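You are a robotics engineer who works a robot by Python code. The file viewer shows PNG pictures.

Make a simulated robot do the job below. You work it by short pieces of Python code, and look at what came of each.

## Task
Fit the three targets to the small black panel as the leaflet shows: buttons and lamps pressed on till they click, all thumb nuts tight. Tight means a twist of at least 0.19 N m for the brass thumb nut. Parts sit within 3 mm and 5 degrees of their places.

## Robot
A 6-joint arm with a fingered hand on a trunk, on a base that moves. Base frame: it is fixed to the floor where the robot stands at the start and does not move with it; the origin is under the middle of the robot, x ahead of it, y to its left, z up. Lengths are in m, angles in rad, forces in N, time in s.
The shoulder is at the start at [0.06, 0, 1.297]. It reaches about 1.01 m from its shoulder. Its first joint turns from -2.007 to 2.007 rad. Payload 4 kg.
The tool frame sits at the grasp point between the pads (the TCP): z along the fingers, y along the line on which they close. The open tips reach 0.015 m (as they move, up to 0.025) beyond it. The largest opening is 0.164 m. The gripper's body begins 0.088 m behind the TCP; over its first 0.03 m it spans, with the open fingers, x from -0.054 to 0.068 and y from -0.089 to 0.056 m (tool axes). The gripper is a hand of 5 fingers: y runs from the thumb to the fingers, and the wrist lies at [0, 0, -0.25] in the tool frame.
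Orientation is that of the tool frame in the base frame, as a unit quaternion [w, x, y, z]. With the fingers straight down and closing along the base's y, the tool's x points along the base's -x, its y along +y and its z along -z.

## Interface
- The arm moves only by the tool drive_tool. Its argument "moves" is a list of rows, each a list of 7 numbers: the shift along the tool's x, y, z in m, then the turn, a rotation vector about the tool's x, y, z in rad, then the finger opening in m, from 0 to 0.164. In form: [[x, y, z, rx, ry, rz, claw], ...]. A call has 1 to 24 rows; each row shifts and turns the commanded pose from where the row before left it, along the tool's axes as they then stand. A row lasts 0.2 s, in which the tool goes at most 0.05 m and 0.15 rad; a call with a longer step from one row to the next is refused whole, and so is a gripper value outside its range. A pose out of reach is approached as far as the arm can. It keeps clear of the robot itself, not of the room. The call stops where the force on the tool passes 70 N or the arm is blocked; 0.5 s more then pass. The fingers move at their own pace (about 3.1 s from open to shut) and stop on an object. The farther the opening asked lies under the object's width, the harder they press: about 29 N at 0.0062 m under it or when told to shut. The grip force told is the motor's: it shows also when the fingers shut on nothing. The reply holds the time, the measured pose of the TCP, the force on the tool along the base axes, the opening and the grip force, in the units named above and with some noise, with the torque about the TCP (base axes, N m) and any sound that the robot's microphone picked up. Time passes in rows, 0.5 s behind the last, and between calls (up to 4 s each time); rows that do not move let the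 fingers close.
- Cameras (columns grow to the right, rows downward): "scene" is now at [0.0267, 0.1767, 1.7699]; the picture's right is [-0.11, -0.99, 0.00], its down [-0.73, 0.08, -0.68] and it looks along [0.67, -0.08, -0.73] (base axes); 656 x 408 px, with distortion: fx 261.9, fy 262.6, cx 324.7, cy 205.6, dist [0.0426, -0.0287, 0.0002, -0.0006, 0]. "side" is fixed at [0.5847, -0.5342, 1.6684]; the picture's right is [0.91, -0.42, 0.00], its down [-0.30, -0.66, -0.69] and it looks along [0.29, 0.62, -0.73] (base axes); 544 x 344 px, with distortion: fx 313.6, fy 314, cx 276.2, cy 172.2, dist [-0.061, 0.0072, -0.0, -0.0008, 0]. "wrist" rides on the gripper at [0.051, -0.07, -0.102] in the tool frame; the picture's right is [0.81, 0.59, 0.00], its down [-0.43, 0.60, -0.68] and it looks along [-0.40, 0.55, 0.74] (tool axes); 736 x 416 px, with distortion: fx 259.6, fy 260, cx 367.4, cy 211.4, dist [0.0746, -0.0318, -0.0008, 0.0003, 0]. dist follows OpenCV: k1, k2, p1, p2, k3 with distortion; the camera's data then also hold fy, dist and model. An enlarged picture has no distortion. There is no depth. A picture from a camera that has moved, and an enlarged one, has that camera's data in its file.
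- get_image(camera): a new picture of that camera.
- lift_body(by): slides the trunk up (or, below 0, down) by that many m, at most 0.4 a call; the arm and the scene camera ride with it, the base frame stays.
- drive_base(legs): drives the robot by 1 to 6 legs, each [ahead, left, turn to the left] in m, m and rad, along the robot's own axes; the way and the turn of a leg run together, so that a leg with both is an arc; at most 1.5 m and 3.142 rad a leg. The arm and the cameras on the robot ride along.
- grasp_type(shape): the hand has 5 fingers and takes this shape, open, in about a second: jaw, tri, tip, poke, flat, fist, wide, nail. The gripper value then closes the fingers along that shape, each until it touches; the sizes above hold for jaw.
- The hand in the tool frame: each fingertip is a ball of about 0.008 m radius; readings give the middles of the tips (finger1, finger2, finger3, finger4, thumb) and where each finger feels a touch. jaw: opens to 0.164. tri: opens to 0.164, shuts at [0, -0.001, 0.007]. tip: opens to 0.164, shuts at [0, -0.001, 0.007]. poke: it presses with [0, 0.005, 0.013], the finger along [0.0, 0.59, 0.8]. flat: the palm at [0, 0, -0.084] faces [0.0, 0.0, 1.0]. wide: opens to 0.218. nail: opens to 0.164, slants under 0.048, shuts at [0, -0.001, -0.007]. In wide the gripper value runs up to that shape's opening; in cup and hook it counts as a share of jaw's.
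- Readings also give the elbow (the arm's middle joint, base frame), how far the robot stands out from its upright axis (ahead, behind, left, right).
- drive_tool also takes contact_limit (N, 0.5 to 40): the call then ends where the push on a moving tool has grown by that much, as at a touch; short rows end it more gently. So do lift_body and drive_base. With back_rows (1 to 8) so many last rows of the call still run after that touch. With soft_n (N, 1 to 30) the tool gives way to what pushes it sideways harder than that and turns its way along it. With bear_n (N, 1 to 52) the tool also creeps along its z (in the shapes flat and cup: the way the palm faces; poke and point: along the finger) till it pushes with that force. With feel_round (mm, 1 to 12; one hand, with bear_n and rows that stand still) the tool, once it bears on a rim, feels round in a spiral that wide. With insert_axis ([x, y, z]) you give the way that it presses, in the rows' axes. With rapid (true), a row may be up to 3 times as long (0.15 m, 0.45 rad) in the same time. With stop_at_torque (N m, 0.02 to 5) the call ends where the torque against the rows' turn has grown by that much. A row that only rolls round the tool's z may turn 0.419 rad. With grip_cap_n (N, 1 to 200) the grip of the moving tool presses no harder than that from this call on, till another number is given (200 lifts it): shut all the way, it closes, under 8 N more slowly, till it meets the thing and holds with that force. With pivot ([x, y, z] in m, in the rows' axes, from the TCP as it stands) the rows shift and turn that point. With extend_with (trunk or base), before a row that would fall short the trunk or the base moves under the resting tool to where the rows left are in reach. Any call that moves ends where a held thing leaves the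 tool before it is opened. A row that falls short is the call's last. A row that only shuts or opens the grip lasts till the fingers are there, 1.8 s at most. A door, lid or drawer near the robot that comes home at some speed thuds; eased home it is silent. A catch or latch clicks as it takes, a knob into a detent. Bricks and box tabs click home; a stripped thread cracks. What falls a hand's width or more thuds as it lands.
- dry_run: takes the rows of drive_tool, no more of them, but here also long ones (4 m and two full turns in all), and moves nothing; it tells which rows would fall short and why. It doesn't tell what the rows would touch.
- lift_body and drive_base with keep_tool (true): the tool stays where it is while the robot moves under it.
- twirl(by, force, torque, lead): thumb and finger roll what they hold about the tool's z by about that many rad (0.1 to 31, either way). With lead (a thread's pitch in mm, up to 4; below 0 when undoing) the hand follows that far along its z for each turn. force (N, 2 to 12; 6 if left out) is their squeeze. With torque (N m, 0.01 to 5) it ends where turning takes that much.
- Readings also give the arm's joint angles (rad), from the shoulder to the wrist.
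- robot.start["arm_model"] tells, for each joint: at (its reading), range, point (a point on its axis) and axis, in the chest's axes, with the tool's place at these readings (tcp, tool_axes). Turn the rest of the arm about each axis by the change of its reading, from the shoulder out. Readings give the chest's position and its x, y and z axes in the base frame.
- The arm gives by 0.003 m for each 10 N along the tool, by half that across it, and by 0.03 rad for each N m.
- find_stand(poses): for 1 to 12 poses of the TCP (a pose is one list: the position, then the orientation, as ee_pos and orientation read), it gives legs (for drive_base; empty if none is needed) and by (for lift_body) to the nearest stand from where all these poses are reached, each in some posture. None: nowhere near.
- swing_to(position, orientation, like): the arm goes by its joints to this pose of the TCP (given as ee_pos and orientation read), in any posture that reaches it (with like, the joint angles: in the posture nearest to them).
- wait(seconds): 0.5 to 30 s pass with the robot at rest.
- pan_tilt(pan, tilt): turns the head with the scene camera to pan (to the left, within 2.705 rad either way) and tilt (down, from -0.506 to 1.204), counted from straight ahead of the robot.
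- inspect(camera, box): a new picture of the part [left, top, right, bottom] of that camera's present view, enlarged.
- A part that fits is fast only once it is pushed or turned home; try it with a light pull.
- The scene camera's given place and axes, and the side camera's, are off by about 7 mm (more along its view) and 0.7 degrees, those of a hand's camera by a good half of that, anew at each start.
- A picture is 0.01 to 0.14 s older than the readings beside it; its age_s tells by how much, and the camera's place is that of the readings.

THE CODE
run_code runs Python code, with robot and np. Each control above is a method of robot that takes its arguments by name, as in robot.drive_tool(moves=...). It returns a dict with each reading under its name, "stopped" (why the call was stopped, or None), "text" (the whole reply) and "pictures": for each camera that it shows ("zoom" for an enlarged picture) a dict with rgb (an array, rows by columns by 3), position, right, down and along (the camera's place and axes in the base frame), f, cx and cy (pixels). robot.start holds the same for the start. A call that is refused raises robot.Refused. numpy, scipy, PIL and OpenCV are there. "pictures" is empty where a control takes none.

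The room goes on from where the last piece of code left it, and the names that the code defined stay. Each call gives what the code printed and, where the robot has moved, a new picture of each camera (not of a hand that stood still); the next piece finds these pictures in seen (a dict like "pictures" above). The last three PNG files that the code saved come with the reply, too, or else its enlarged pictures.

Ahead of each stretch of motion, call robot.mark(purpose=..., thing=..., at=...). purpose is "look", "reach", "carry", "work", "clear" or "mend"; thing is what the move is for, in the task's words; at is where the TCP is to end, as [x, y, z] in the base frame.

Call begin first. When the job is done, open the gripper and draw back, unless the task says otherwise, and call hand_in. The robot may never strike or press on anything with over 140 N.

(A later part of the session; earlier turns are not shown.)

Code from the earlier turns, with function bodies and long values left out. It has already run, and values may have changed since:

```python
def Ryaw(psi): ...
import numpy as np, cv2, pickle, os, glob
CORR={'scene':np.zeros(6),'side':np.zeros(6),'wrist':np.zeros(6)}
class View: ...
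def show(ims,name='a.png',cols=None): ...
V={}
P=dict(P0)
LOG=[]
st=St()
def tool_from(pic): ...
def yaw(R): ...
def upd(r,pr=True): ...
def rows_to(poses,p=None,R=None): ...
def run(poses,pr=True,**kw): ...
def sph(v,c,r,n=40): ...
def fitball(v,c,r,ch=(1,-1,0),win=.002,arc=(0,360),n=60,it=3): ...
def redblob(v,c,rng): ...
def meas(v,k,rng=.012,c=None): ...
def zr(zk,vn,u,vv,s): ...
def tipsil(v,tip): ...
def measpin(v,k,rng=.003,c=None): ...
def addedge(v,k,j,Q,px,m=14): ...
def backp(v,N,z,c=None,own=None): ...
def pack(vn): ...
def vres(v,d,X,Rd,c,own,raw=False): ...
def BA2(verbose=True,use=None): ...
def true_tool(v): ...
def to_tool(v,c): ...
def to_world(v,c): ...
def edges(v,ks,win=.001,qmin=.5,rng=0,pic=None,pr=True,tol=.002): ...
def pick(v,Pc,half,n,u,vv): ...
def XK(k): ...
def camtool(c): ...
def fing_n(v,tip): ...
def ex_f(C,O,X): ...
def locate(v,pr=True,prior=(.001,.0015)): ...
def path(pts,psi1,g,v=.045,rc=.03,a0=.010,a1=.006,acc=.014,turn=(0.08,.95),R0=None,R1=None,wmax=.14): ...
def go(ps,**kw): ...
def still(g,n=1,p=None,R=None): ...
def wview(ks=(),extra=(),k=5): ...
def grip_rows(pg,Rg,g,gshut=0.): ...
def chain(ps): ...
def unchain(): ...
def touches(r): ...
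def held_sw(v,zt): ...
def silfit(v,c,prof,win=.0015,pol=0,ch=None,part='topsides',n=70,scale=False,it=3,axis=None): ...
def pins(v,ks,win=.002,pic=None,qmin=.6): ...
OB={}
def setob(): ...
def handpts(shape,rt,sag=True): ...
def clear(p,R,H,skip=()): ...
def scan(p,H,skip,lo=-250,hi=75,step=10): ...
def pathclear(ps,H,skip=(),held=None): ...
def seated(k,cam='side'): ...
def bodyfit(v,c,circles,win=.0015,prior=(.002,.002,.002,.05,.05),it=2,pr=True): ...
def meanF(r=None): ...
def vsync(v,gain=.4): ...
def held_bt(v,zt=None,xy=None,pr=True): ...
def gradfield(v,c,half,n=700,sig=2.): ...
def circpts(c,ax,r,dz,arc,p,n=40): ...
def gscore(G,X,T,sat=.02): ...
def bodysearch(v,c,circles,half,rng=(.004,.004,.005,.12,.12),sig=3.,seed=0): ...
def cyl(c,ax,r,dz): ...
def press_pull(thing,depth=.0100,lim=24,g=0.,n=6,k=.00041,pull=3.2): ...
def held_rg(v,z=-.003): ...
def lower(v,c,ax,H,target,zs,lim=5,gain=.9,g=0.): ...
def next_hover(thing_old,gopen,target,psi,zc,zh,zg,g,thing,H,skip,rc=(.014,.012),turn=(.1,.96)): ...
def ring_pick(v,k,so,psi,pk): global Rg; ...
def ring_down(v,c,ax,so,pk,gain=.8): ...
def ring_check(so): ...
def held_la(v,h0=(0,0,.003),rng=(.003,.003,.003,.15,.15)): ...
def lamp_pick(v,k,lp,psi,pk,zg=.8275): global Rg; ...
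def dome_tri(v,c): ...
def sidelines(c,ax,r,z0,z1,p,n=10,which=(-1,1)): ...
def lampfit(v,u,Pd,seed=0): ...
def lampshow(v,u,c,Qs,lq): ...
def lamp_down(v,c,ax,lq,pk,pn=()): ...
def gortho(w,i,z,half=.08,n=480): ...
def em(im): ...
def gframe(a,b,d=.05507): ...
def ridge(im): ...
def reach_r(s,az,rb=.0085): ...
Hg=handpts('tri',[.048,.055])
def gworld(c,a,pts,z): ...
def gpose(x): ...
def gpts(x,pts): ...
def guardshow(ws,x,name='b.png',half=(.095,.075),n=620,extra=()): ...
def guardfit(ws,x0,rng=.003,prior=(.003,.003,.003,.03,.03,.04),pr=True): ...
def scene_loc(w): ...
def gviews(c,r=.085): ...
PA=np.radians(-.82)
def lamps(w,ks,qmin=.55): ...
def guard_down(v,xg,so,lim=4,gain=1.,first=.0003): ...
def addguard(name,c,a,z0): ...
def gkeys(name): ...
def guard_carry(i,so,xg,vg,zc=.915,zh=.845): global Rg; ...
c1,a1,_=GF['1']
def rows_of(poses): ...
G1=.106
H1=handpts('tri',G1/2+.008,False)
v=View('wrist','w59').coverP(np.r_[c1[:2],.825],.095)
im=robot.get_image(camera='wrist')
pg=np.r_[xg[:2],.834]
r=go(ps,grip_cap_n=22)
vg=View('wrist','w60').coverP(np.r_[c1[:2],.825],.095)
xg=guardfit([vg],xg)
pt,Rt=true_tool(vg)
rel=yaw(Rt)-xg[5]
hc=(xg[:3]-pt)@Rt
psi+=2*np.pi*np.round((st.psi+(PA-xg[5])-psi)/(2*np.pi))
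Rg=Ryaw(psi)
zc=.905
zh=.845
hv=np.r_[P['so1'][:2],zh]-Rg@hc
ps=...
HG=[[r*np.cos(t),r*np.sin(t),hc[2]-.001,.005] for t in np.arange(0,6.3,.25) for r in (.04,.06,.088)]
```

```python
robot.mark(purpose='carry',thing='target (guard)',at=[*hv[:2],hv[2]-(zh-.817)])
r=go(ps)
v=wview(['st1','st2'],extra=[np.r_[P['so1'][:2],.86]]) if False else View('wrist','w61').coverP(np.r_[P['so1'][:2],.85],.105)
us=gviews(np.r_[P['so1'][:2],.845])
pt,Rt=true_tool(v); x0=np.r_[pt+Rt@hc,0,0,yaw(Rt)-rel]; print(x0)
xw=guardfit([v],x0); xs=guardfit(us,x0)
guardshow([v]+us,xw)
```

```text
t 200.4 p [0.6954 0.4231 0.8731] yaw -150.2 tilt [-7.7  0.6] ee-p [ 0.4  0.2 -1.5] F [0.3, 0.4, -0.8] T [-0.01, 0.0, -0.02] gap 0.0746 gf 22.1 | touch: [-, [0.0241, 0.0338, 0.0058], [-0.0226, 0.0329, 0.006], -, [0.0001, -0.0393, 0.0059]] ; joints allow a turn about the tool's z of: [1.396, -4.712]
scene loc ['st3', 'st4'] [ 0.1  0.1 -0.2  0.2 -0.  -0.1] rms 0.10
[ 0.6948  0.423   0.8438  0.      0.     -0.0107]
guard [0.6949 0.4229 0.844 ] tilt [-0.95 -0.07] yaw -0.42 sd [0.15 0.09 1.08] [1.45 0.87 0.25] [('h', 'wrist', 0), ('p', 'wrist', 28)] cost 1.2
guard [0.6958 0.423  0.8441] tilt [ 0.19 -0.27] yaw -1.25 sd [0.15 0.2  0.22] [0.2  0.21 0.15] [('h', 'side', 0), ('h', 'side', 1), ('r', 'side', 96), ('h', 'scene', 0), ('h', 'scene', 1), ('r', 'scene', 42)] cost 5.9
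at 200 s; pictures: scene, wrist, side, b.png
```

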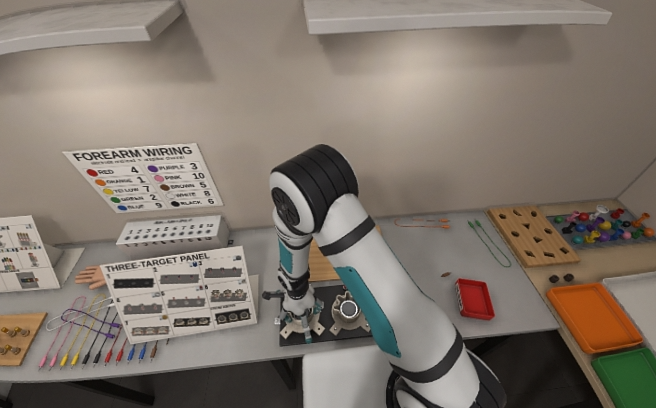

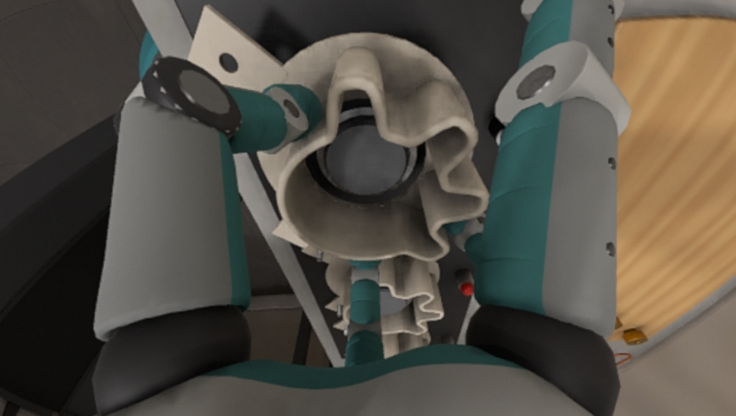

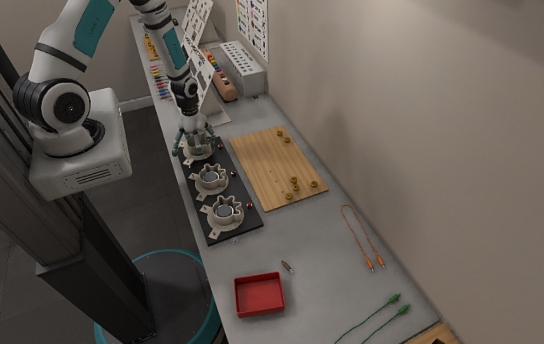

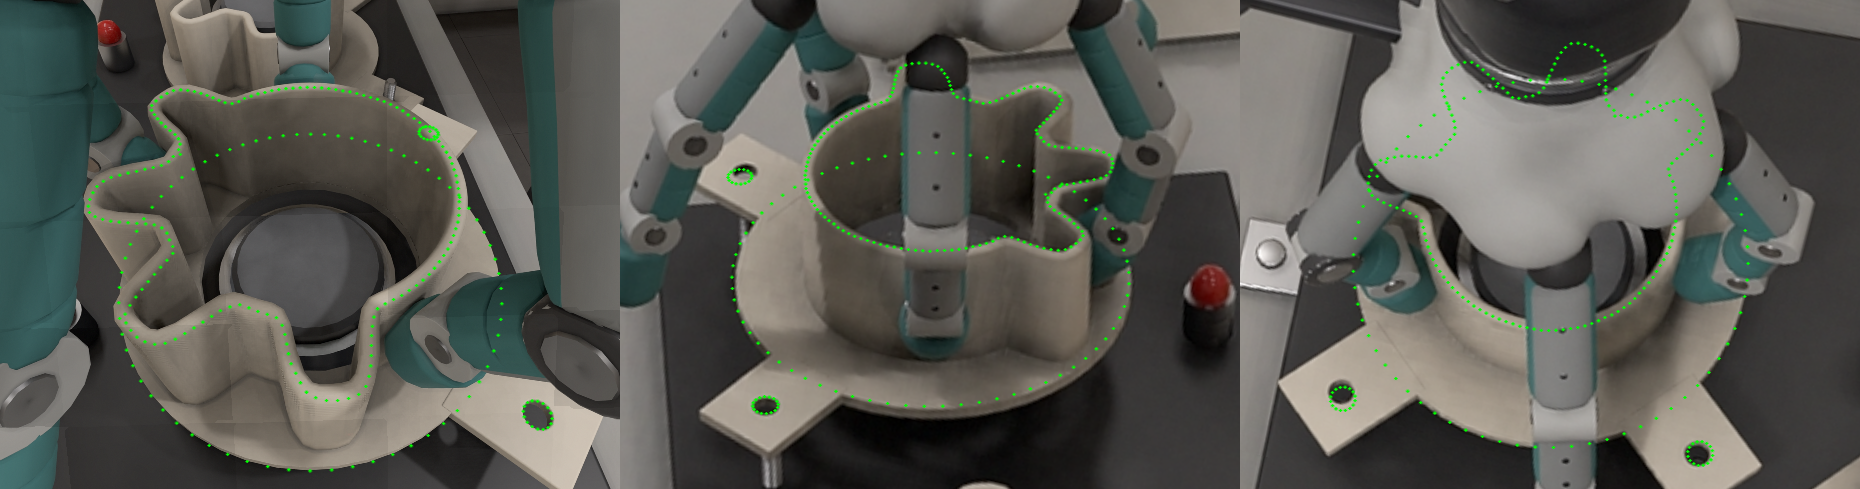

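```python
robot.mark(purpose='carry',thing='target (guard)',at=[*P['so1'][:2],.846]); r=guard_down(v,xs,'so1',gain=.9,first=-.003)
us=gviews(np.r_[P['so1'][:2],.817]); x1=guardfit(us,np.r_[P['so1'][:2],.817,0,0,PA]); guardshow(us,x1)
```

```text
holes-studs [[-0.5, 0.5, 15.0], [-1.3, 0.5, 14.6]]
shift [ 0.7832 -0.0944  0.    ] turn 0.4288670912124532 drop 0.027307967009519984
t 203.2 p [0.6952 0.4224 0.8456] yaw -150.3 tilt [-4.   0.6] ee-p [-1.7  0.4 -0.3] F [0.0, -0.2, 1.6] T [-0.02, -0.06, -0.01] gap 0.0747 gf 22.3 | touch: [-, [0.0252, 0.0339, 0.0059], [-0.0233, 0.0335, 0.0056], -, [-0.0001, -0.0387, 0.006]] ; joints allow a turn about the tool's z of: [1.396, -4.712] ; stopped in row 11: the force on the tool changed by as much as was asked; the commanded pose now lies on the row's line, as far along as the tool got
scene loc ['n6', 'st1', 'st2', 'st3'] [ 0.   0.3  0.1  0.4  0.  -0.4] rms 0.12
guard [0.6955 0.4229 0.8171] tilt [-0.02 -0.2 ] yaw -0.76 sd [0.21 0.24 0.26] [0.27 0.25 0.19] [('h', 'side', 0), ('r', 'side', 102), ('h', 'scene', 0), ('h', 'scene', 1), ('r', 'scene', 35)] cost 4.8
at 203 s; pictures: scene, wrist, side, b.png
```

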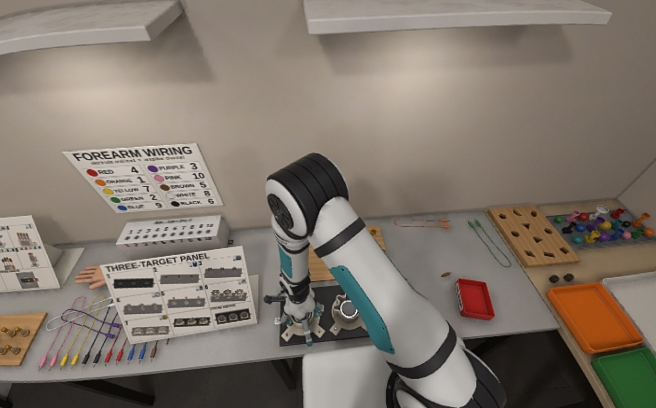

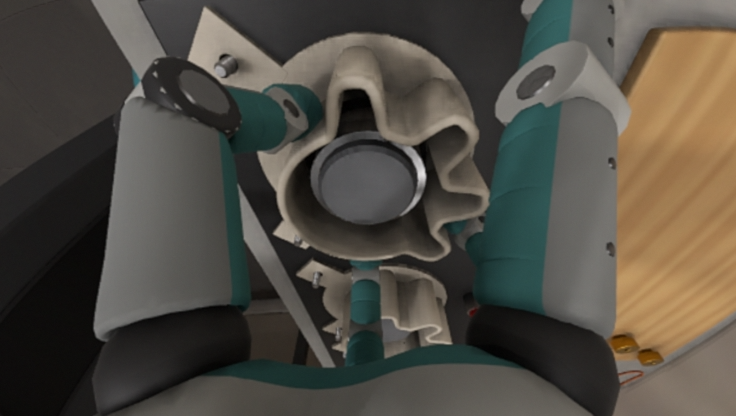

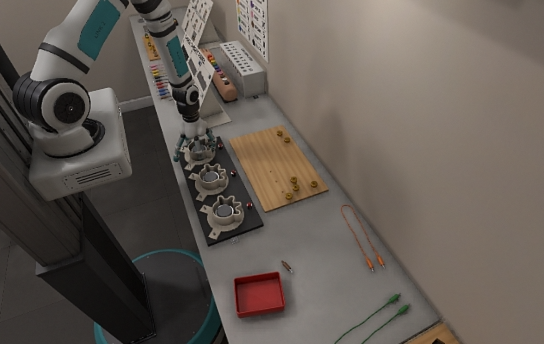

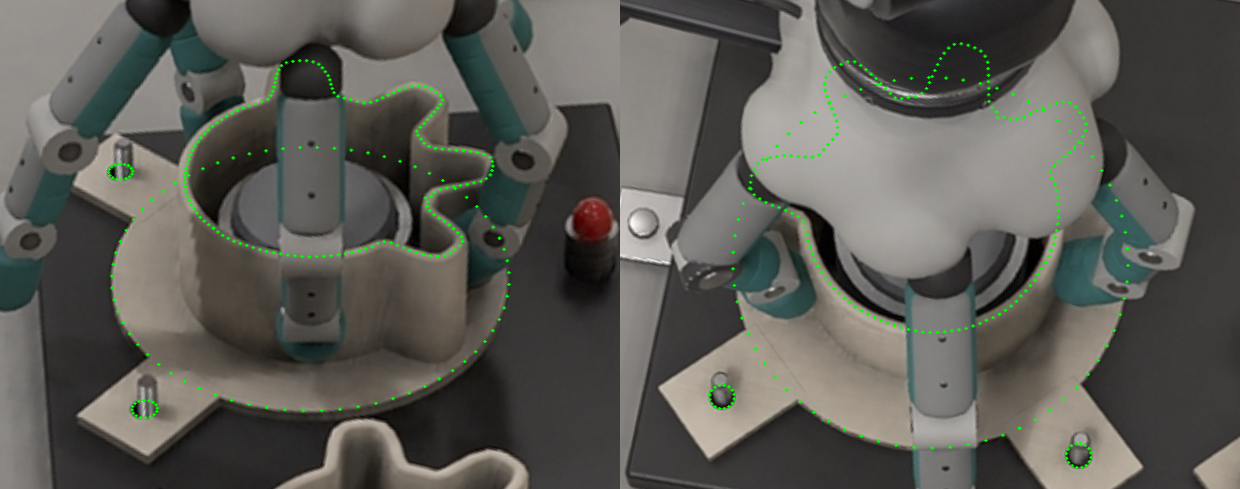

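```python
addguard('igd1',x1[:2],x1[5],.8169)
G=globals()
print([k for k,x in G.items() if isinstance(x,View)])
print([(k,len(x),list(x)[:70]) for k,x in G.items() if isinstance(x,dict) and len(x) and any(isinstance(y,View) for y in x.values())])
print([(k,len(x)) for k,x in G.items() if isinstance(x,list) and len(x) and any(isinstance(y,View) for y in x)])
print(len(LOG), LOG[-1].keys() if isinstance(LOG[-1],dict) else type(LOG[-1]))
print(vars(us[0]).keys(), [m for m in dir(View) if not m.startswith('_')])
import os; print(os.getcwd(), len(os.listdir('.')), sorted(os.listdir('.'))[-30:])
```

```text
['w', 'v', 'sdv', 'scv', 'u', 'u2', 'vg', 'w2']
[('V', 67, ['sc0', 'sd0', 'w0', 'sc1', 'w1', 'w2', 'sc2', 'w3', 'w4', 'w5', 'w6', 'w7', 'w8', 'w9', 'w10', 'w11', 'w12', 'w13', 'w14', 'w15', 'w16', 'w17', 'w18', 'w19', 'w20', 'w21', 'w22', 'w23', 'w24', 'w25', 'w26', 'w27', 'w28', 'w29', 'w30', 'w31', 'w32', 'w33', 'w34', 'w35', 'w36', 'w37', 'w38', 'w39', 'w40', 'w41', 'w42', 'w43', 'w44', 'w45', 'w46', 'w47', 'w48', 'w49', 'w50', 'w51', 'w52', 's53', 'w54', 's55', 'w56', 'w57', 'w58', 's59', 's60', 's61', 's62']), ('G', 341, ['robot', 'np', '__builtins__', 'seen', 'Image', 'cv2', 'pickle', 'sv', 'r', 'z1', 'z2', 'z3', 'zoom', 'z', 'Z', 'k', 'Rot', 'least_squares', 'camR', 'ray', 'proj', 'tri', 'onz', 'F', 'P0', 'a', 'b', 'P', 'ortho', 'time', 'Ryaw', 'quat', 'q2R', 'pts', 'poses', 'n', 'uv', 'h', 'fs', 'S', 'row_between', 'p_now', 'R_now', 'dry', 'base', 'AM', 'qa', 'AP', 'AX', 'RG', 'fk', 'ik', 'H', 'zt', 'ok', 'i', 'w', 'lib', '__warningregistry__', 'os', 'glob', 'map_coordinates', 'gaussian_filter', 'gaussian_filter1d', 'CORR', 'SIZE', 'View', 'circ', 'show', 't'])]
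[('us', 2)]
88 <class 'tuple'>
dict_keys(['cam', 'name', 'full', 'p0', 'R0', 'tiles', 'own', 'last']) ['aim', 'cover', 'coverP', 'norm', 'ortho', 'pix', 'pose', 'ray', 'sample', 'samplen', 'samplen_g', 'tile']
/workdir/runs/start0 18 ['.link', '.mark', '.new', '.shown', 'a.png', 'b.png', 'c.png', 'lib1.py', 'lib2.py', 'now.json', 'pics', 'printed.txt', 'sc1.png', 'sd0.png', 'w0.png', 'w1.png', 'w2.png', 'w4.png']
at 203 s; pictures: none, as the robot has not moved
```

```python
ks=[k for k in V if k.startswith('w') and int(k[1:])>=3]
ims=[]
for k in ks:
    f=V[k].full; rgb=f['rgb'] if isinstance(f,dict) else f
    im=cv2.resize(np.ascontiguousarray(rgb),(245,139)); cv2.putText(im,k,(3,14),0,.5,(0,255,0),1); ims.append(im)
show(ims,'a.png',8)
print(os.listdir('pics')[:10],len(os.listdir('pics')))
print(LOG[-1][0] if not isinstance(LOG[-1][0],dict) else LOG[-1][0].keys(), len(LOG[-1]))
```

```text
['669_zoom.json', '011_zoom.png', '001_scene.png', '408_zoom.png', '122_zoom.png', '624_zoom.json', '786_zoom.png', '272_zoom.png', '681_zoom.json', '463_wrist.json'] 2202
dict_keys(['stopped', 'text', 'clock', 'ee_pos', 'orientation', 'force', 'torque', 'finger_gap', 'grasp_force', 'shape', 'fingertips', 'touch', 'joint angles', 'elbow', "joints allow a turn about the tool's z of", 'trunk travel left (down, up)', 'robot x, y, heading', 'stands out', 'chest position', 'chest axes', 'head pan, tilt', 'stopped in row 11']) 3
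at 203 s; pictures: a.png
```

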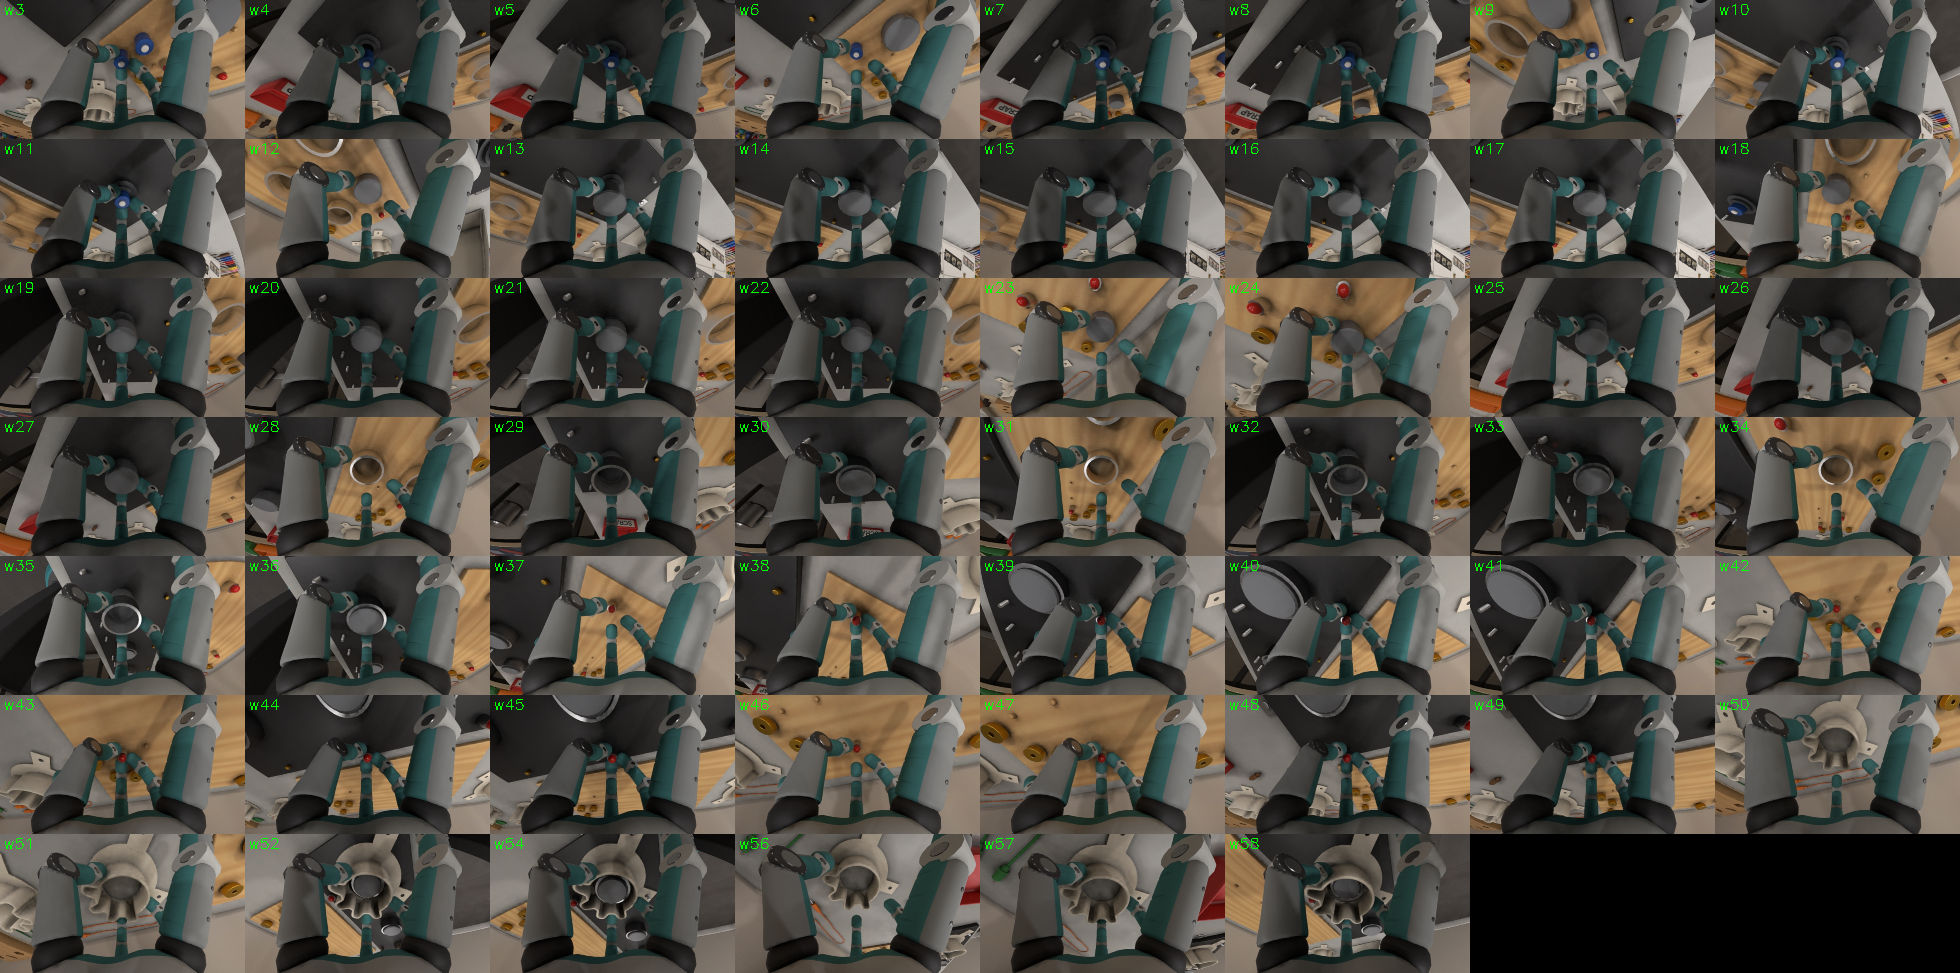

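```python
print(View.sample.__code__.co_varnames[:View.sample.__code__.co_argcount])
def fplane(v,azd=(0.588,0.809),sc=6):
    pt,Rt=true_tool(v); rr=np.arange(-10,75,1/sc)*1e-3; zz=np.arange(-75,25,1/sc)*1e-3
    R_,Z_=np.meshgrid(rr,zz); X=np.stack([R_*azd[0],R_*azd[1],Z_],-1); W=pt+X@Rt.T
    im=v.sample(W.reshape(-1,3)).reshape(*R_.shape,3); im=np.clip(im.astype(float)*1.5,0,255).astype(np.uint8).copy()
    for a in range(-10,75,10):
        cv2.line(im,((a+10)*sc,0),((a+10)*sc,im.shape[0]),(255,255,0),1); cv2.putText(im,str(a),((a+10)*sc+2,12),0,.4,(255,255,0),1)
    for a in range(-70,25,10):
        cv2.line(im,(0,(a+75)*sc),(im.shape[1],(a+75)*sc),(255,255,0),1); cv2.putText(im,str(a),(2,(a+75)*sc-2),0,.4,(255,255,0),1)
    return im
show([fplane(V[k]) for k in ('w10','w46','w9')],'a.png',3)
for l in LOG:
    d=l[0]
    if d.get('shape')=='tri' and d['finger_gap']<.05: print(d['clock'],d['finger_gap'],d['grasp_force'],d['fingertips'][:2],d['fingertips'][3:])
```

```text
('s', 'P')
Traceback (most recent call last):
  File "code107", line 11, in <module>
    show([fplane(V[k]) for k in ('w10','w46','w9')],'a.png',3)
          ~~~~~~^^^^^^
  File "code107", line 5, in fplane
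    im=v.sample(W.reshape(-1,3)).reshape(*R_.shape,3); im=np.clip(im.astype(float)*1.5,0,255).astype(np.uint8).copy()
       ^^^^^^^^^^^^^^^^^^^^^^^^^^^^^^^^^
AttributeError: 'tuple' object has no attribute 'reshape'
at 203 s; pictures: none, as the robot has not moved
```

```python
def fplane(v,azd=(0.588,0.809),sc=6):
    pt,Rt=true_tool(v); rr=np.arange(-10,75,1/sc)*1e-3; zz=np.arange(-75,25,1/sc)*1e-3
    R_,Z_=np.meshgrid(rr,zz); X=np.stack([R_*azd[0],R_*azd[1],Z_],-1); W=pt+X@Rt.T
    im=v.sample(W)[0]; im=np.clip(np.array(im,float).reshape(*R_.shape,3)*1.5,0,255).astype(np.uint8).copy()
    for a in range(-10,75,10):
        cv2.line(im,((a+10)*sc,0),((a+10)*sc,im.shape[0]),(255,255,0),1); cv2.putText(im,str(a),((a+10)*sc+2,12),0,.4,(255,255,0),1)
    for a in range(-70,25,10):
        cv2.line(im,(0,(a+75)*sc),(im.shape[1],(a+75)*sc),(255,255,0),1); cv2.putText(im,str(a),(2,(a+75)*sc-2),0,.4,(255,255,0),1)
    return im
show([fplane(V[k]) for k in ('w10','w46','w9')],'a.png',3)
for l in LOG:
    d=l[0]
    if d.get('shape')=='tri' and d['finger_gap']<.05: print(d['clock'],d['finger_gap'],d['grasp_force'],d['fingertips'][:2],d['fingertips'][3:])
```

```text
Traceback (most recent call last):
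  File "code108", line 10, in <module>
    show([fplane(V[k]) for k in ('w10','w46','w9')],'a.png',3)
          ~~~~~~^^^^^^
  File "code108", line 4, in fplane
    im=v.sample(W)[0]; im=np.clip(np.array(im,float).reshape(*R_.shape,3)*1.5,0,255).astype(np.uint8).copy()
       ~~~~~~~~^^^
ValueError: operands could not be broadcast together with shapes (600,2,3) (600,508,3)
at 203 s; pictures: none, as the robot has not moved
```

```python
def fplane(v,azd=(0.588,0.809),sc=6):
    pt,Rt=true_tool(v); rr=np.arange(-10,75,1/sc)*1e-3; zz=np.arange(-75,25,1/sc)*1e-3
    R_,Z_=np.meshgrid(rr,zz); X=np.stack([R_*azd[0],R_*azd[1],Z_],-1); W=pt+X@Rt.T
    im=v.sample(W.reshape(-1,3))[0]; im=np.clip(np.array(im,float).reshape(*R_.shape,3)*1.5,0,255).astype(np.uint8).copy()
    for a in range(-10,75,10):
        cv2.line(im,((a+10)*sc,0),((a+10)*sc,im.shape[0]),(255,255,0),1); cv2.putText(im,str(a),((a+10)*sc+2,12),0,.4,(255,255,0),1)
    for a in range(-70,25,10):
        cv2.line(im,(0,(a+75)*sc),(im.shape[1],(a+75)*sc),(255,255,0),1); cv2.putText(im,str(a),(2,(a+75)*sc-2),0,.4,(255,255,0),1)
    return im
show([fplane(V[k]) for k in ('w10','w46','w9')],'a.png',3)
for l in LOG:
    d=l[0]
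    if d.get('shape')=='tri' and d['finger_gap']<.05: print(d['clock'],d['finger_gap'],d['grasp_force'],d['fingertips'][:2],d['fingertips'][3:])
```

```text
6.7 0.0398 0.1 [[0.1121, -0.0359, -0.0101], [0.0139, 0.0203, 0.0054]] [[-0.1123, -0.0359, -0.0093], [0.0, -0.0253, 0.0051]]
10.0 0.0212 10.1 [[0.0903, -0.0298, 0.0043], [0.0101, 0.0147, 0.0064]] [[-0.0997, -0.0333, -0.0004], [-0.0003, -0.0182, 0.0061]]
11.9 0.0212 10.1 [[0.0894, -0.0288, 0.0048], [0.0101, 0.0147, 0.0064]] [[-0.0997, -0.0333, -0.0004], [-0.0003, -0.0182, 0.0061]]
13.8 0.0211 10.1 [[0.0894, -0.0288, 0.0048], [0.0101, 0.0147, 0.0064]] [[-0.0997, -0.0333, -0.0004], [-0.0003, -0.0182, 0.0061]]
15.5 0.0402 0.0 [[0.1118, -0.0356, -0.0091], [0.0158, 0.0232, 0.006]] [[-0.1087, -0.0349, -0.0055], [0.0, -0.028, 0.0072]]
17.5 0.0402 0.0 [[0.1118, -0.0366, -0.0104], [0.0158, 0.0232, 0.006]] [[-0.1111, -0.0358, -0.0093], [0.0, -0.028, 0.0072]]
19.6 0.0201 6.7 [[0.1118, -0.0366, -0.0104], [0.0109, 0.0161, 0.0068]] [[-0.1116, -0.0374, -0.0106], [-0.0005, -0.0183, 0.0067]]
21.8 0.0174 7.6 [[0.0894, -0.0289, 0.005], [0.0109, 0.0161, 0.0068]] [[-0.09, -0.0292, 0.0051], [-0.0002, -0.017, 0.0071]]
23.5 0.0182 7.8 [[0.0894, -0.0289, 0.005], [0.0098, 0.0147, 0.0077]] [[-0.09, -0.0292, 0.0051], [-0.0002, -0.017, 0.0071]]
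25.2 0.0408 0.1 [[0.1089, -0.0353, -0.0068], [0.0157, 0.023, 0.0065]] [[-0.1089, -0.0349, -0.0071], [-0.0002, -0.028, 0.0063]]
28.7 0.0408 0.1 [[0.109, -0.0348, -0.0073], [0.0157, 0.023, 0.0065]] [[-0.1127, -0.0366, -0.0112], [-0.0002, -0.028, 0.0063]]
30.9 0.0185 6.9 [[0.109, -0.0348, -0.0073], [0.011, 0.0151, 0.0069]] [[-0.1127, -0.0366, -0.0112], [0.0012, -0.0178, 0.007]]
33.0 0.018 9.9 [[0.0931, -0.0306, 0.0025], [0.011, 0.0151, 0.0069]] [[-0.0892, -0.029, 0.0046], [0.0003, -0.017, 0.0075]]
34.9 0.0182 10.1 [[0.0891, -0.029, 0.0048], [0.011, 0.0151, 0.0069]] [[-0.0892, -0.029, 0.0046], [0.0003, -0.017, 0.0075]]
36.6 0.0411 0.0 [[0.1133, -0.0366, -0.0108], [0.0171, 0.0227, 0.0068]] [[-0.1124, -0.0355, -0.0096], [-0.0004, -0.0274, 0.0062]]
40.9 0.0471 28.8 [[0.1091, -0.0362, -0.0079], [0.0155, 0.0233, 0.0065]] [[-0.1078, -0.035, -0.0067], [0.0004, -0.0308, 0.0056]]
43.2 0.047 29.3 [[0.0888, -0.0285, 0.005], [0.0157, 0.022, 0.0062]] [[-0.0966, -0.0302, 0.0026], [-0.0001, -0.0295, 0.0048]]
45.8 0.0468 29.0 [[0.0888, -0.0285, 0.005], [0.0157, 0.022, 0.0062]] [[-0.0969, -0.0327, 0.0018], [-0.0001, -0.0295, 0.0048]]
47.5 0.0478 28.9 [[0.0888, -0.0285, 0.005], [0.0162, 0.0224, 0.0049]] [[-0.0969, -0.0327, 0.0018], [-0.0001, -0.0295, 0.0048]]
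48.6 0.0473 29.2 [[0.0888, -0.0285, 0.005], [0.0158, 0.0227, 0.0059]] [[-0.0983, -0.0322, 0.0021], [-0.0001, -0.0295, 0.0048]]
49.3 0.0473 29.3 [[0.0888, -0.0285, 0.005], [0.0158, 0.0227, 0.0059]] [[-0.0983, -0.0322, 0.0021], [-0.0001, -0.0295, 0.0048]]
57.8 0.0465 29.0 [[0.1046, -0.0338, -0.0039], [0.0177, 0.0254, 0.0055]] [[-0.1052, -0.0345, -0.0044], [0.0004, -0.0269, 0.0048]]
60.0 0.0465 28.7 [[0.089, -0.0288, 0.0049], [0.0168, 0.0251, 0.0069]] [[-0.0942, -0.0307, 0.004], [0.0004, -0.0269, 0.0048]]
62.3 0.0469 29.7 [[0.089, -0.0288, 0.0049], [0.018, 0.0241, 0.0052]] [[-0.0942, -0.0307, 0.004], [-0.0006, -0.0278, 0.0063]]
64.3 0.0466 29.0 [[0.089, -0.0288, 0.0049], [0.017, 0.0238, 0.0051]] [[-0.0942, -0.0307, 0.004], [-0.0006, -0.0278, 0.0063]]
65.8 0.0475 29.3 [[0.089, -0.0288, 0.0049], [0.0172, 0.0253, 0.005]] [[-0.0942, -0.0307, 0.004], [0.0008, -0.0267, 0.0052]]
66.8 0.0474 29.1 [[0.089, -0.0288, 0.0049], [0.0168, 0.0248, 0.0069]] [[-0.0942, -0.0307, 0.004], [0.0008, -0.0267, 0.0052]]
74.3 0.0466 29.2 [[0.1041, -0.0338, -0.0046], [0.0175, 0.0244, 0.007]] [[-0.1035, -0.0339, -0.0031], [0.0004, -0.0287, 0.0054]]
77.6 0.0469 28.9 [[0.0908, -0.0283, 0.0045], [0.0173, 0.0234, 0.005]] [[-0.1003, -0.0318, 0.0002], [0.0004, -0.0287, 0.0054]]
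79.5 0.047 28.8 [[0.0908, -0.0283, 0.0045], [0.0173, 0.0234, 0.005]] [[-0.1003, -0.0318, 0.0002], [0.0004, -0.0287, 0.0054]]
81.0 0.0489 29.2 [[0.0908, -0.0283, 0.0045], [0.0173, 0.0234, 0.005]] [[-0.1003, -0.0318, 0.0002], [0.0004, -0.0287, 0.0054]]
82.1 0.0491 29.4 [[0.0908, -0.0283, 0.0045], [0.0173, 0.0234, 0.005]] [[-0.1003, -0.0318, 0.0002], [0.0004, -0.0287, 0.0054]]
82.8 0.0484 29.3 [[0.0908, -0.0283, 0.0045], [0.0173, 0.0234, 0.005]] [[-0.1003, -0.0318, 0.0002], [0.0004, -0.0287, 0.0054]]
123.8 0.0325 0.0 [[0.1124, -0.0361, -0.0113], [0.0142, 0.0192, 0.0055]] [[-0.1119, -0.0361, -0.0098], [0.0007, -0.023, 0.0062]]
126.4 0.0146 12.1 [[0.1026, -0.0337, -0.0028], [0.0085, 0.01, 0.0057]] [[-0.099, -0.0324, 0.0006], [-0.0007, -0.0138, 0.005]]
128.7 0.0145 11.9 [[0.0888, -0.0289, 0.0056], [0.0085, 0.01, 0.0057]] [[-0.1, -0.0329, 0.0], [0.0, -0.0142, 0.0055]]
131.0 0.014 11.8 [[0.0888, -0.0289, 0.0056], [0.0085, 0.01, 0.0057]] [[-0.0896, -0.0289, 0.005], [-0.0003, -0.0135, 0.0053]]
131.6 0.0139 12.1 [[0.0888, -0.0289, 0.0056], [0.0085, 0.01, 0.0057]] [[-0.0896, -0.0292, 0.005], [-0.0002, -0.013, 0.005]]
133.1 0.0268 0.0 [[0.1103, -0.0359, -0.0098], [0.013, 0.0172, 0.0059]] [[-0.1098, -0.0348, -0.0078], [0.0001, -0.0204, 0.0068]]
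135.9 0.0267 0.0 [[0.1127, -0.0356, -0.0109], [0.013, 0.0172, 0.0059]] [[-0.1123, -0.0363, -0.0098], [0.0001, -0.0204, 0.0068]]
138.3 0.0126 11.9 [[0.1036, -0.0323, -0.0021], [0.0097, 0.0108, 0.0058]] [[-0.1012, -0.0327, -0.0008], [-0.0002, -0.013, 0.0057]]
141.0 0.0126 11.9 [[0.1004, -0.0324, -0.0001], [0.0097, 0.0108, 0.0058]] [[-0.0899, -0.0285, 0.0044], [-0.0002, -0.013, 0.0057]]
143.2 0.0132 12.2 [[0.1004, -0.0324, -0.0001], [0.008, 0.0123, 0.0058]] [[-0.0885, -0.0296, 0.0052], [-0.0004, -0.0132, 0.0049]]
144.0 0.0132 12.0 [[0.1004, -0.0324, -0.0001], [0.008, 0.0123, 0.0058]] [[-0.0885, -0.0296, 0.0052], [-0.0004, -0.0132, 0.0049]]
146.3 0.0265 0.1 [[0.1099, -0.0363, -0.0072], [0.0131, 0.0177, 0.008]] [[-0.1098, -0.0359, -0.0082], [0.0001, -0.0213, 0.0067]]
148.6 0.0265 0.0 [[0.1114, -0.0353, -0.0094], [0.0131, 0.0177, 0.008]] [[-0.1133, -0.0361, -0.0113], [0.0001, -0.0213, 0.0067]]
150.6 0.0105 8.4 [[0.1093, -0.0358, -0.0068], [0.0083, 0.0114, 0.0074]] [[-0.1124, -0.0364, -0.0098], [0.0, -0.0145, 0.0065]]
153.5 0.0098 8.1 [[0.0964, -0.0327, 0.0023], [0.0087, 0.0107, 0.0087]] [[-0.0897, -0.0288, 0.0042], [-0.0002, -0.0128, 0.0063]]
155.9 0.0111 10.3 [[0.0964, -0.0327, 0.0023], [0.008, 0.0109, 0.0063]] [[-0.0897, -0.0288, 0.0042], [-0.0004, -0.013, 0.0061]]
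156.6 0.0105 12.4 [[0.0964, -0.0327, 0.0023], [0.008, 0.0109, 0.0063]] [[-0.0897, -0.0288, 0.0042], [-0.0004, -0.013, 0.0061]]
158.1 0.0272 0.1 [[0.1087, -0.035, -0.0068], [0.0126, 0.0182, 0.0078]] [[-0.1115, -0.0351, -0.0098], [-0.0001, -0.0208, 0.0064]]
at 203 s; pictures: a.png
```

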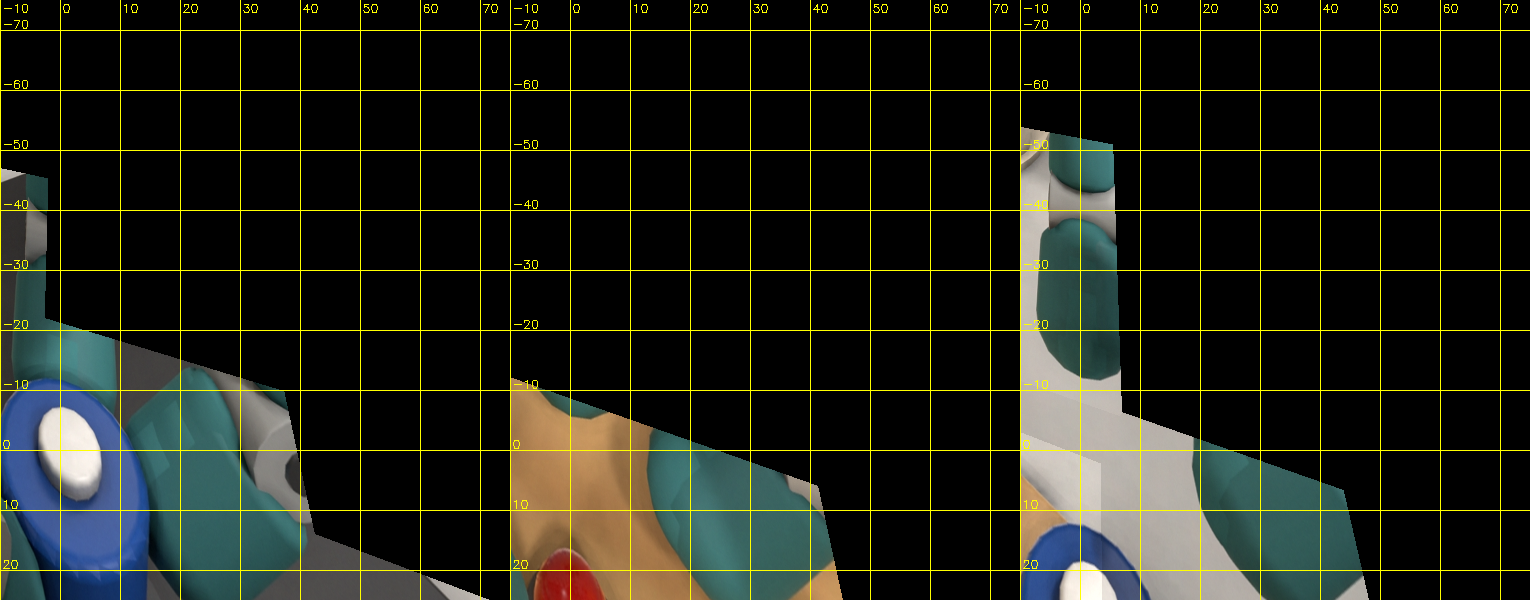

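```python
def fullsample(v,W):
    f=v.full; pos,Rc=v.pose() if False else (np.array(f['position']),np.array([f['right'],f['down'],f['along']]))
    X=(W-pos)@Rc.T; uv=cv2.projectPoints(X.reshape(-1,1,3),np.zeros(3),np.zeros(3),np.array([[259.6,0,367.4],[0,260,211.4],[0,0,1.]]),np.array([0.0746,-0.0318,-0.0008,0.0003,0]))[0].reshape(*W.shape[:-1],2)
    return cv2.remap(np.ascontiguousarray(f['rgb']),uv[...,0].astype(np.float32),uv[...,1].astype(np.float32),cv2.INTER_CUBIC)
def tplane(v,off=.009,sc=5):
    f=v.full; pt,Rt=tool_from(f); rr=np.arange(-10,85,1/sc)*1e-3; zz=np.arange(-100,25,1/sc)*1e-3
    R_,Z_=np.meshgrid(rr,zz); X=np.stack([0*R_+off,-R_,Z_],-1); W=pt+X@Rt.T
    im=np.clip(fullsample(v,W).astype(float)*1.6,0,255).astype(np.uint8).copy()
    for a in range(-10,85,10):
        cv2.line(im,((a+10)*sc,0),((a+10)*sc,im.shape[0]),(200,200,0),1); cv2.putText(im,str(a),((a+10)*sc+2,12),0,.4,(255,255,0),1)
    for a in range(-100,25,10):
        cv2.line(im,(0,(a+100)*sc),(im.shape[1],(a+100)*sc),(200,200,0),1); cv2.putText(im,str(a),(2,(a+100)*sc-2),0,.4,(255,255,0),1)
    return im
show([tplane(V[k]) for k in ('w10','w46','w9')]+[tplane(vg)],'a.png',4)
```

```text
at 203 s; pictures: a.png
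```

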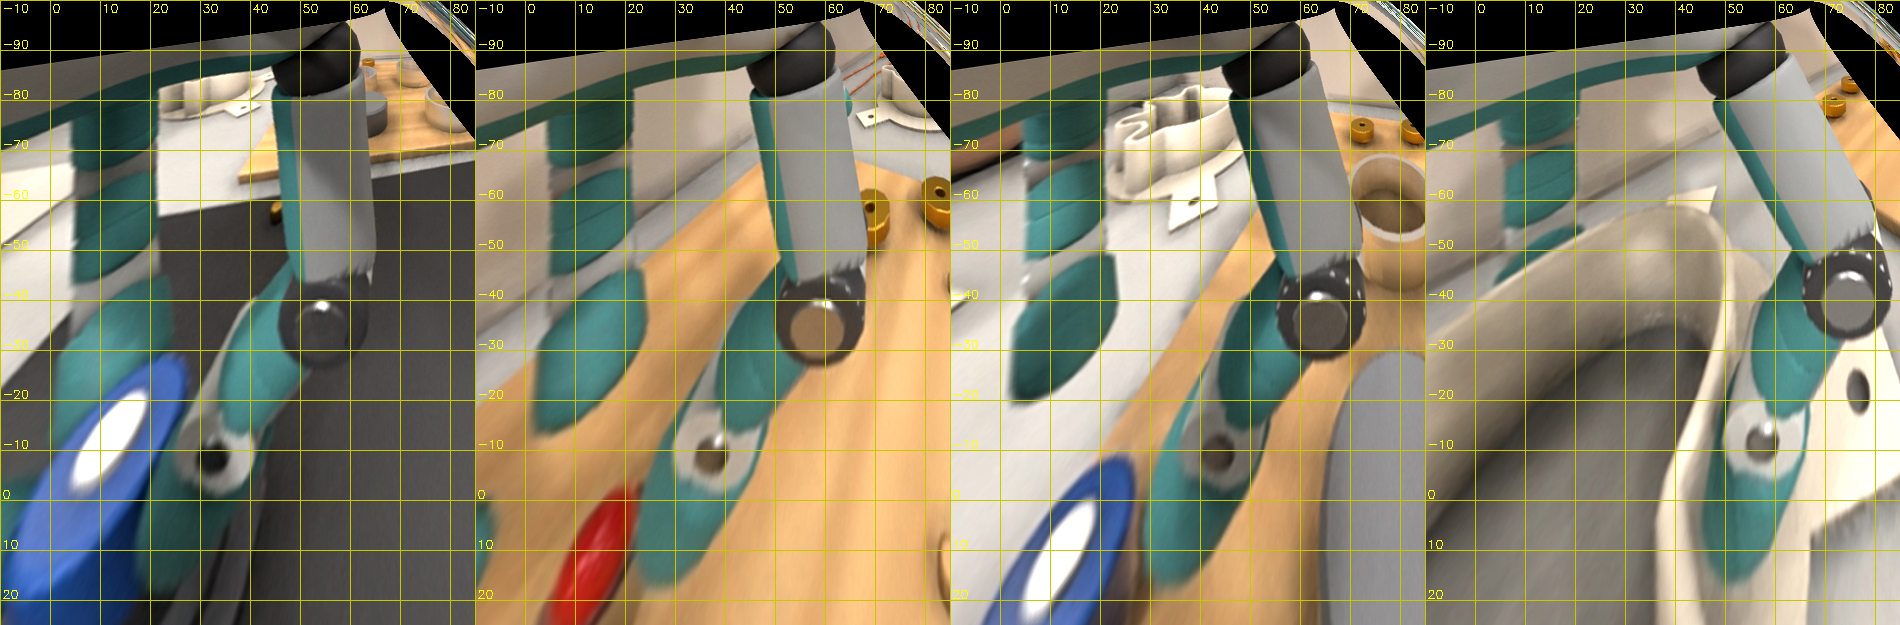

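```python
print(CORR); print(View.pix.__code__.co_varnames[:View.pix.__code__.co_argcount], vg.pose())
def tplane(v,off=.008,sc=5):
    pt,Rt=true_tool(v); rr=np.arange(-10,85,1/sc)*1e-3; zz=np.arange(-100,25,1/sc)*1e-3
    R_,Z_=np.meshgrid(rr,zz); X=np.stack([0*R_+off,-R_,Z_],-1); W=(pt+X@Rt.T).reshape(-1,3)
    pos,Rc=v.pose(); Xc=(W-pos)@Rc
    uv=cv2.projectPoints(Xc.reshape(-1,1,3),np.zeros(3),np.zeros(3),np.array([[259.6,0,367.4],[0,260,211.4],[0,0,1.]]),np.array([0.0746,-0.0318,-0.0008,0.0003,0]))[0].reshape(*R_.shape,2).astype(np.float32)
    im=cv2.remap(np.ascontiguousarray(v.full['rgb']),uv[...,0],uv[...,1],cv2.INTER_CUBIC)
    im=np.clip(im.astype(float)*1.6,0,255).astype(np.uint8).copy()
    for a in range(-10,85,10):
        cv2.line(im,((a+10)*sc,0),((a+10)*sc,im.shape[0]),(200,200,0),1); cv2.putText(im,str(a),((a+10)*sc+2,12),0,.4,(255,255,0),1)
    for a in range(-100,25,10):
        cv2.line(im,(0,(a+100)*sc),(im.shape[1],(a+100)*sc),(200,200,0),1); cv2.putText(im,str(a),(2,(a+100)*sc-2),0,.4,(255,255,0),1)
    return im
pt,Rt=true_tool(vg); print((vg.pose()[0]-pt)@Rt)
show([tplane(V[k]) for k in ('w10','w46','w9')]+[tplane(vg)],'a.png',4)
```

```text
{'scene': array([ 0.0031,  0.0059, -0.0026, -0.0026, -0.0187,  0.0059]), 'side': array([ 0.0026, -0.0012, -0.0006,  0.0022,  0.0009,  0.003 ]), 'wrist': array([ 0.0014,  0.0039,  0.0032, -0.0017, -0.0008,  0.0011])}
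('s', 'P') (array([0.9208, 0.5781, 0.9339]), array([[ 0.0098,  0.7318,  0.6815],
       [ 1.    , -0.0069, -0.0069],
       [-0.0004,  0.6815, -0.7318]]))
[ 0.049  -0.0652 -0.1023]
at 203 s; pictures: a.png
```

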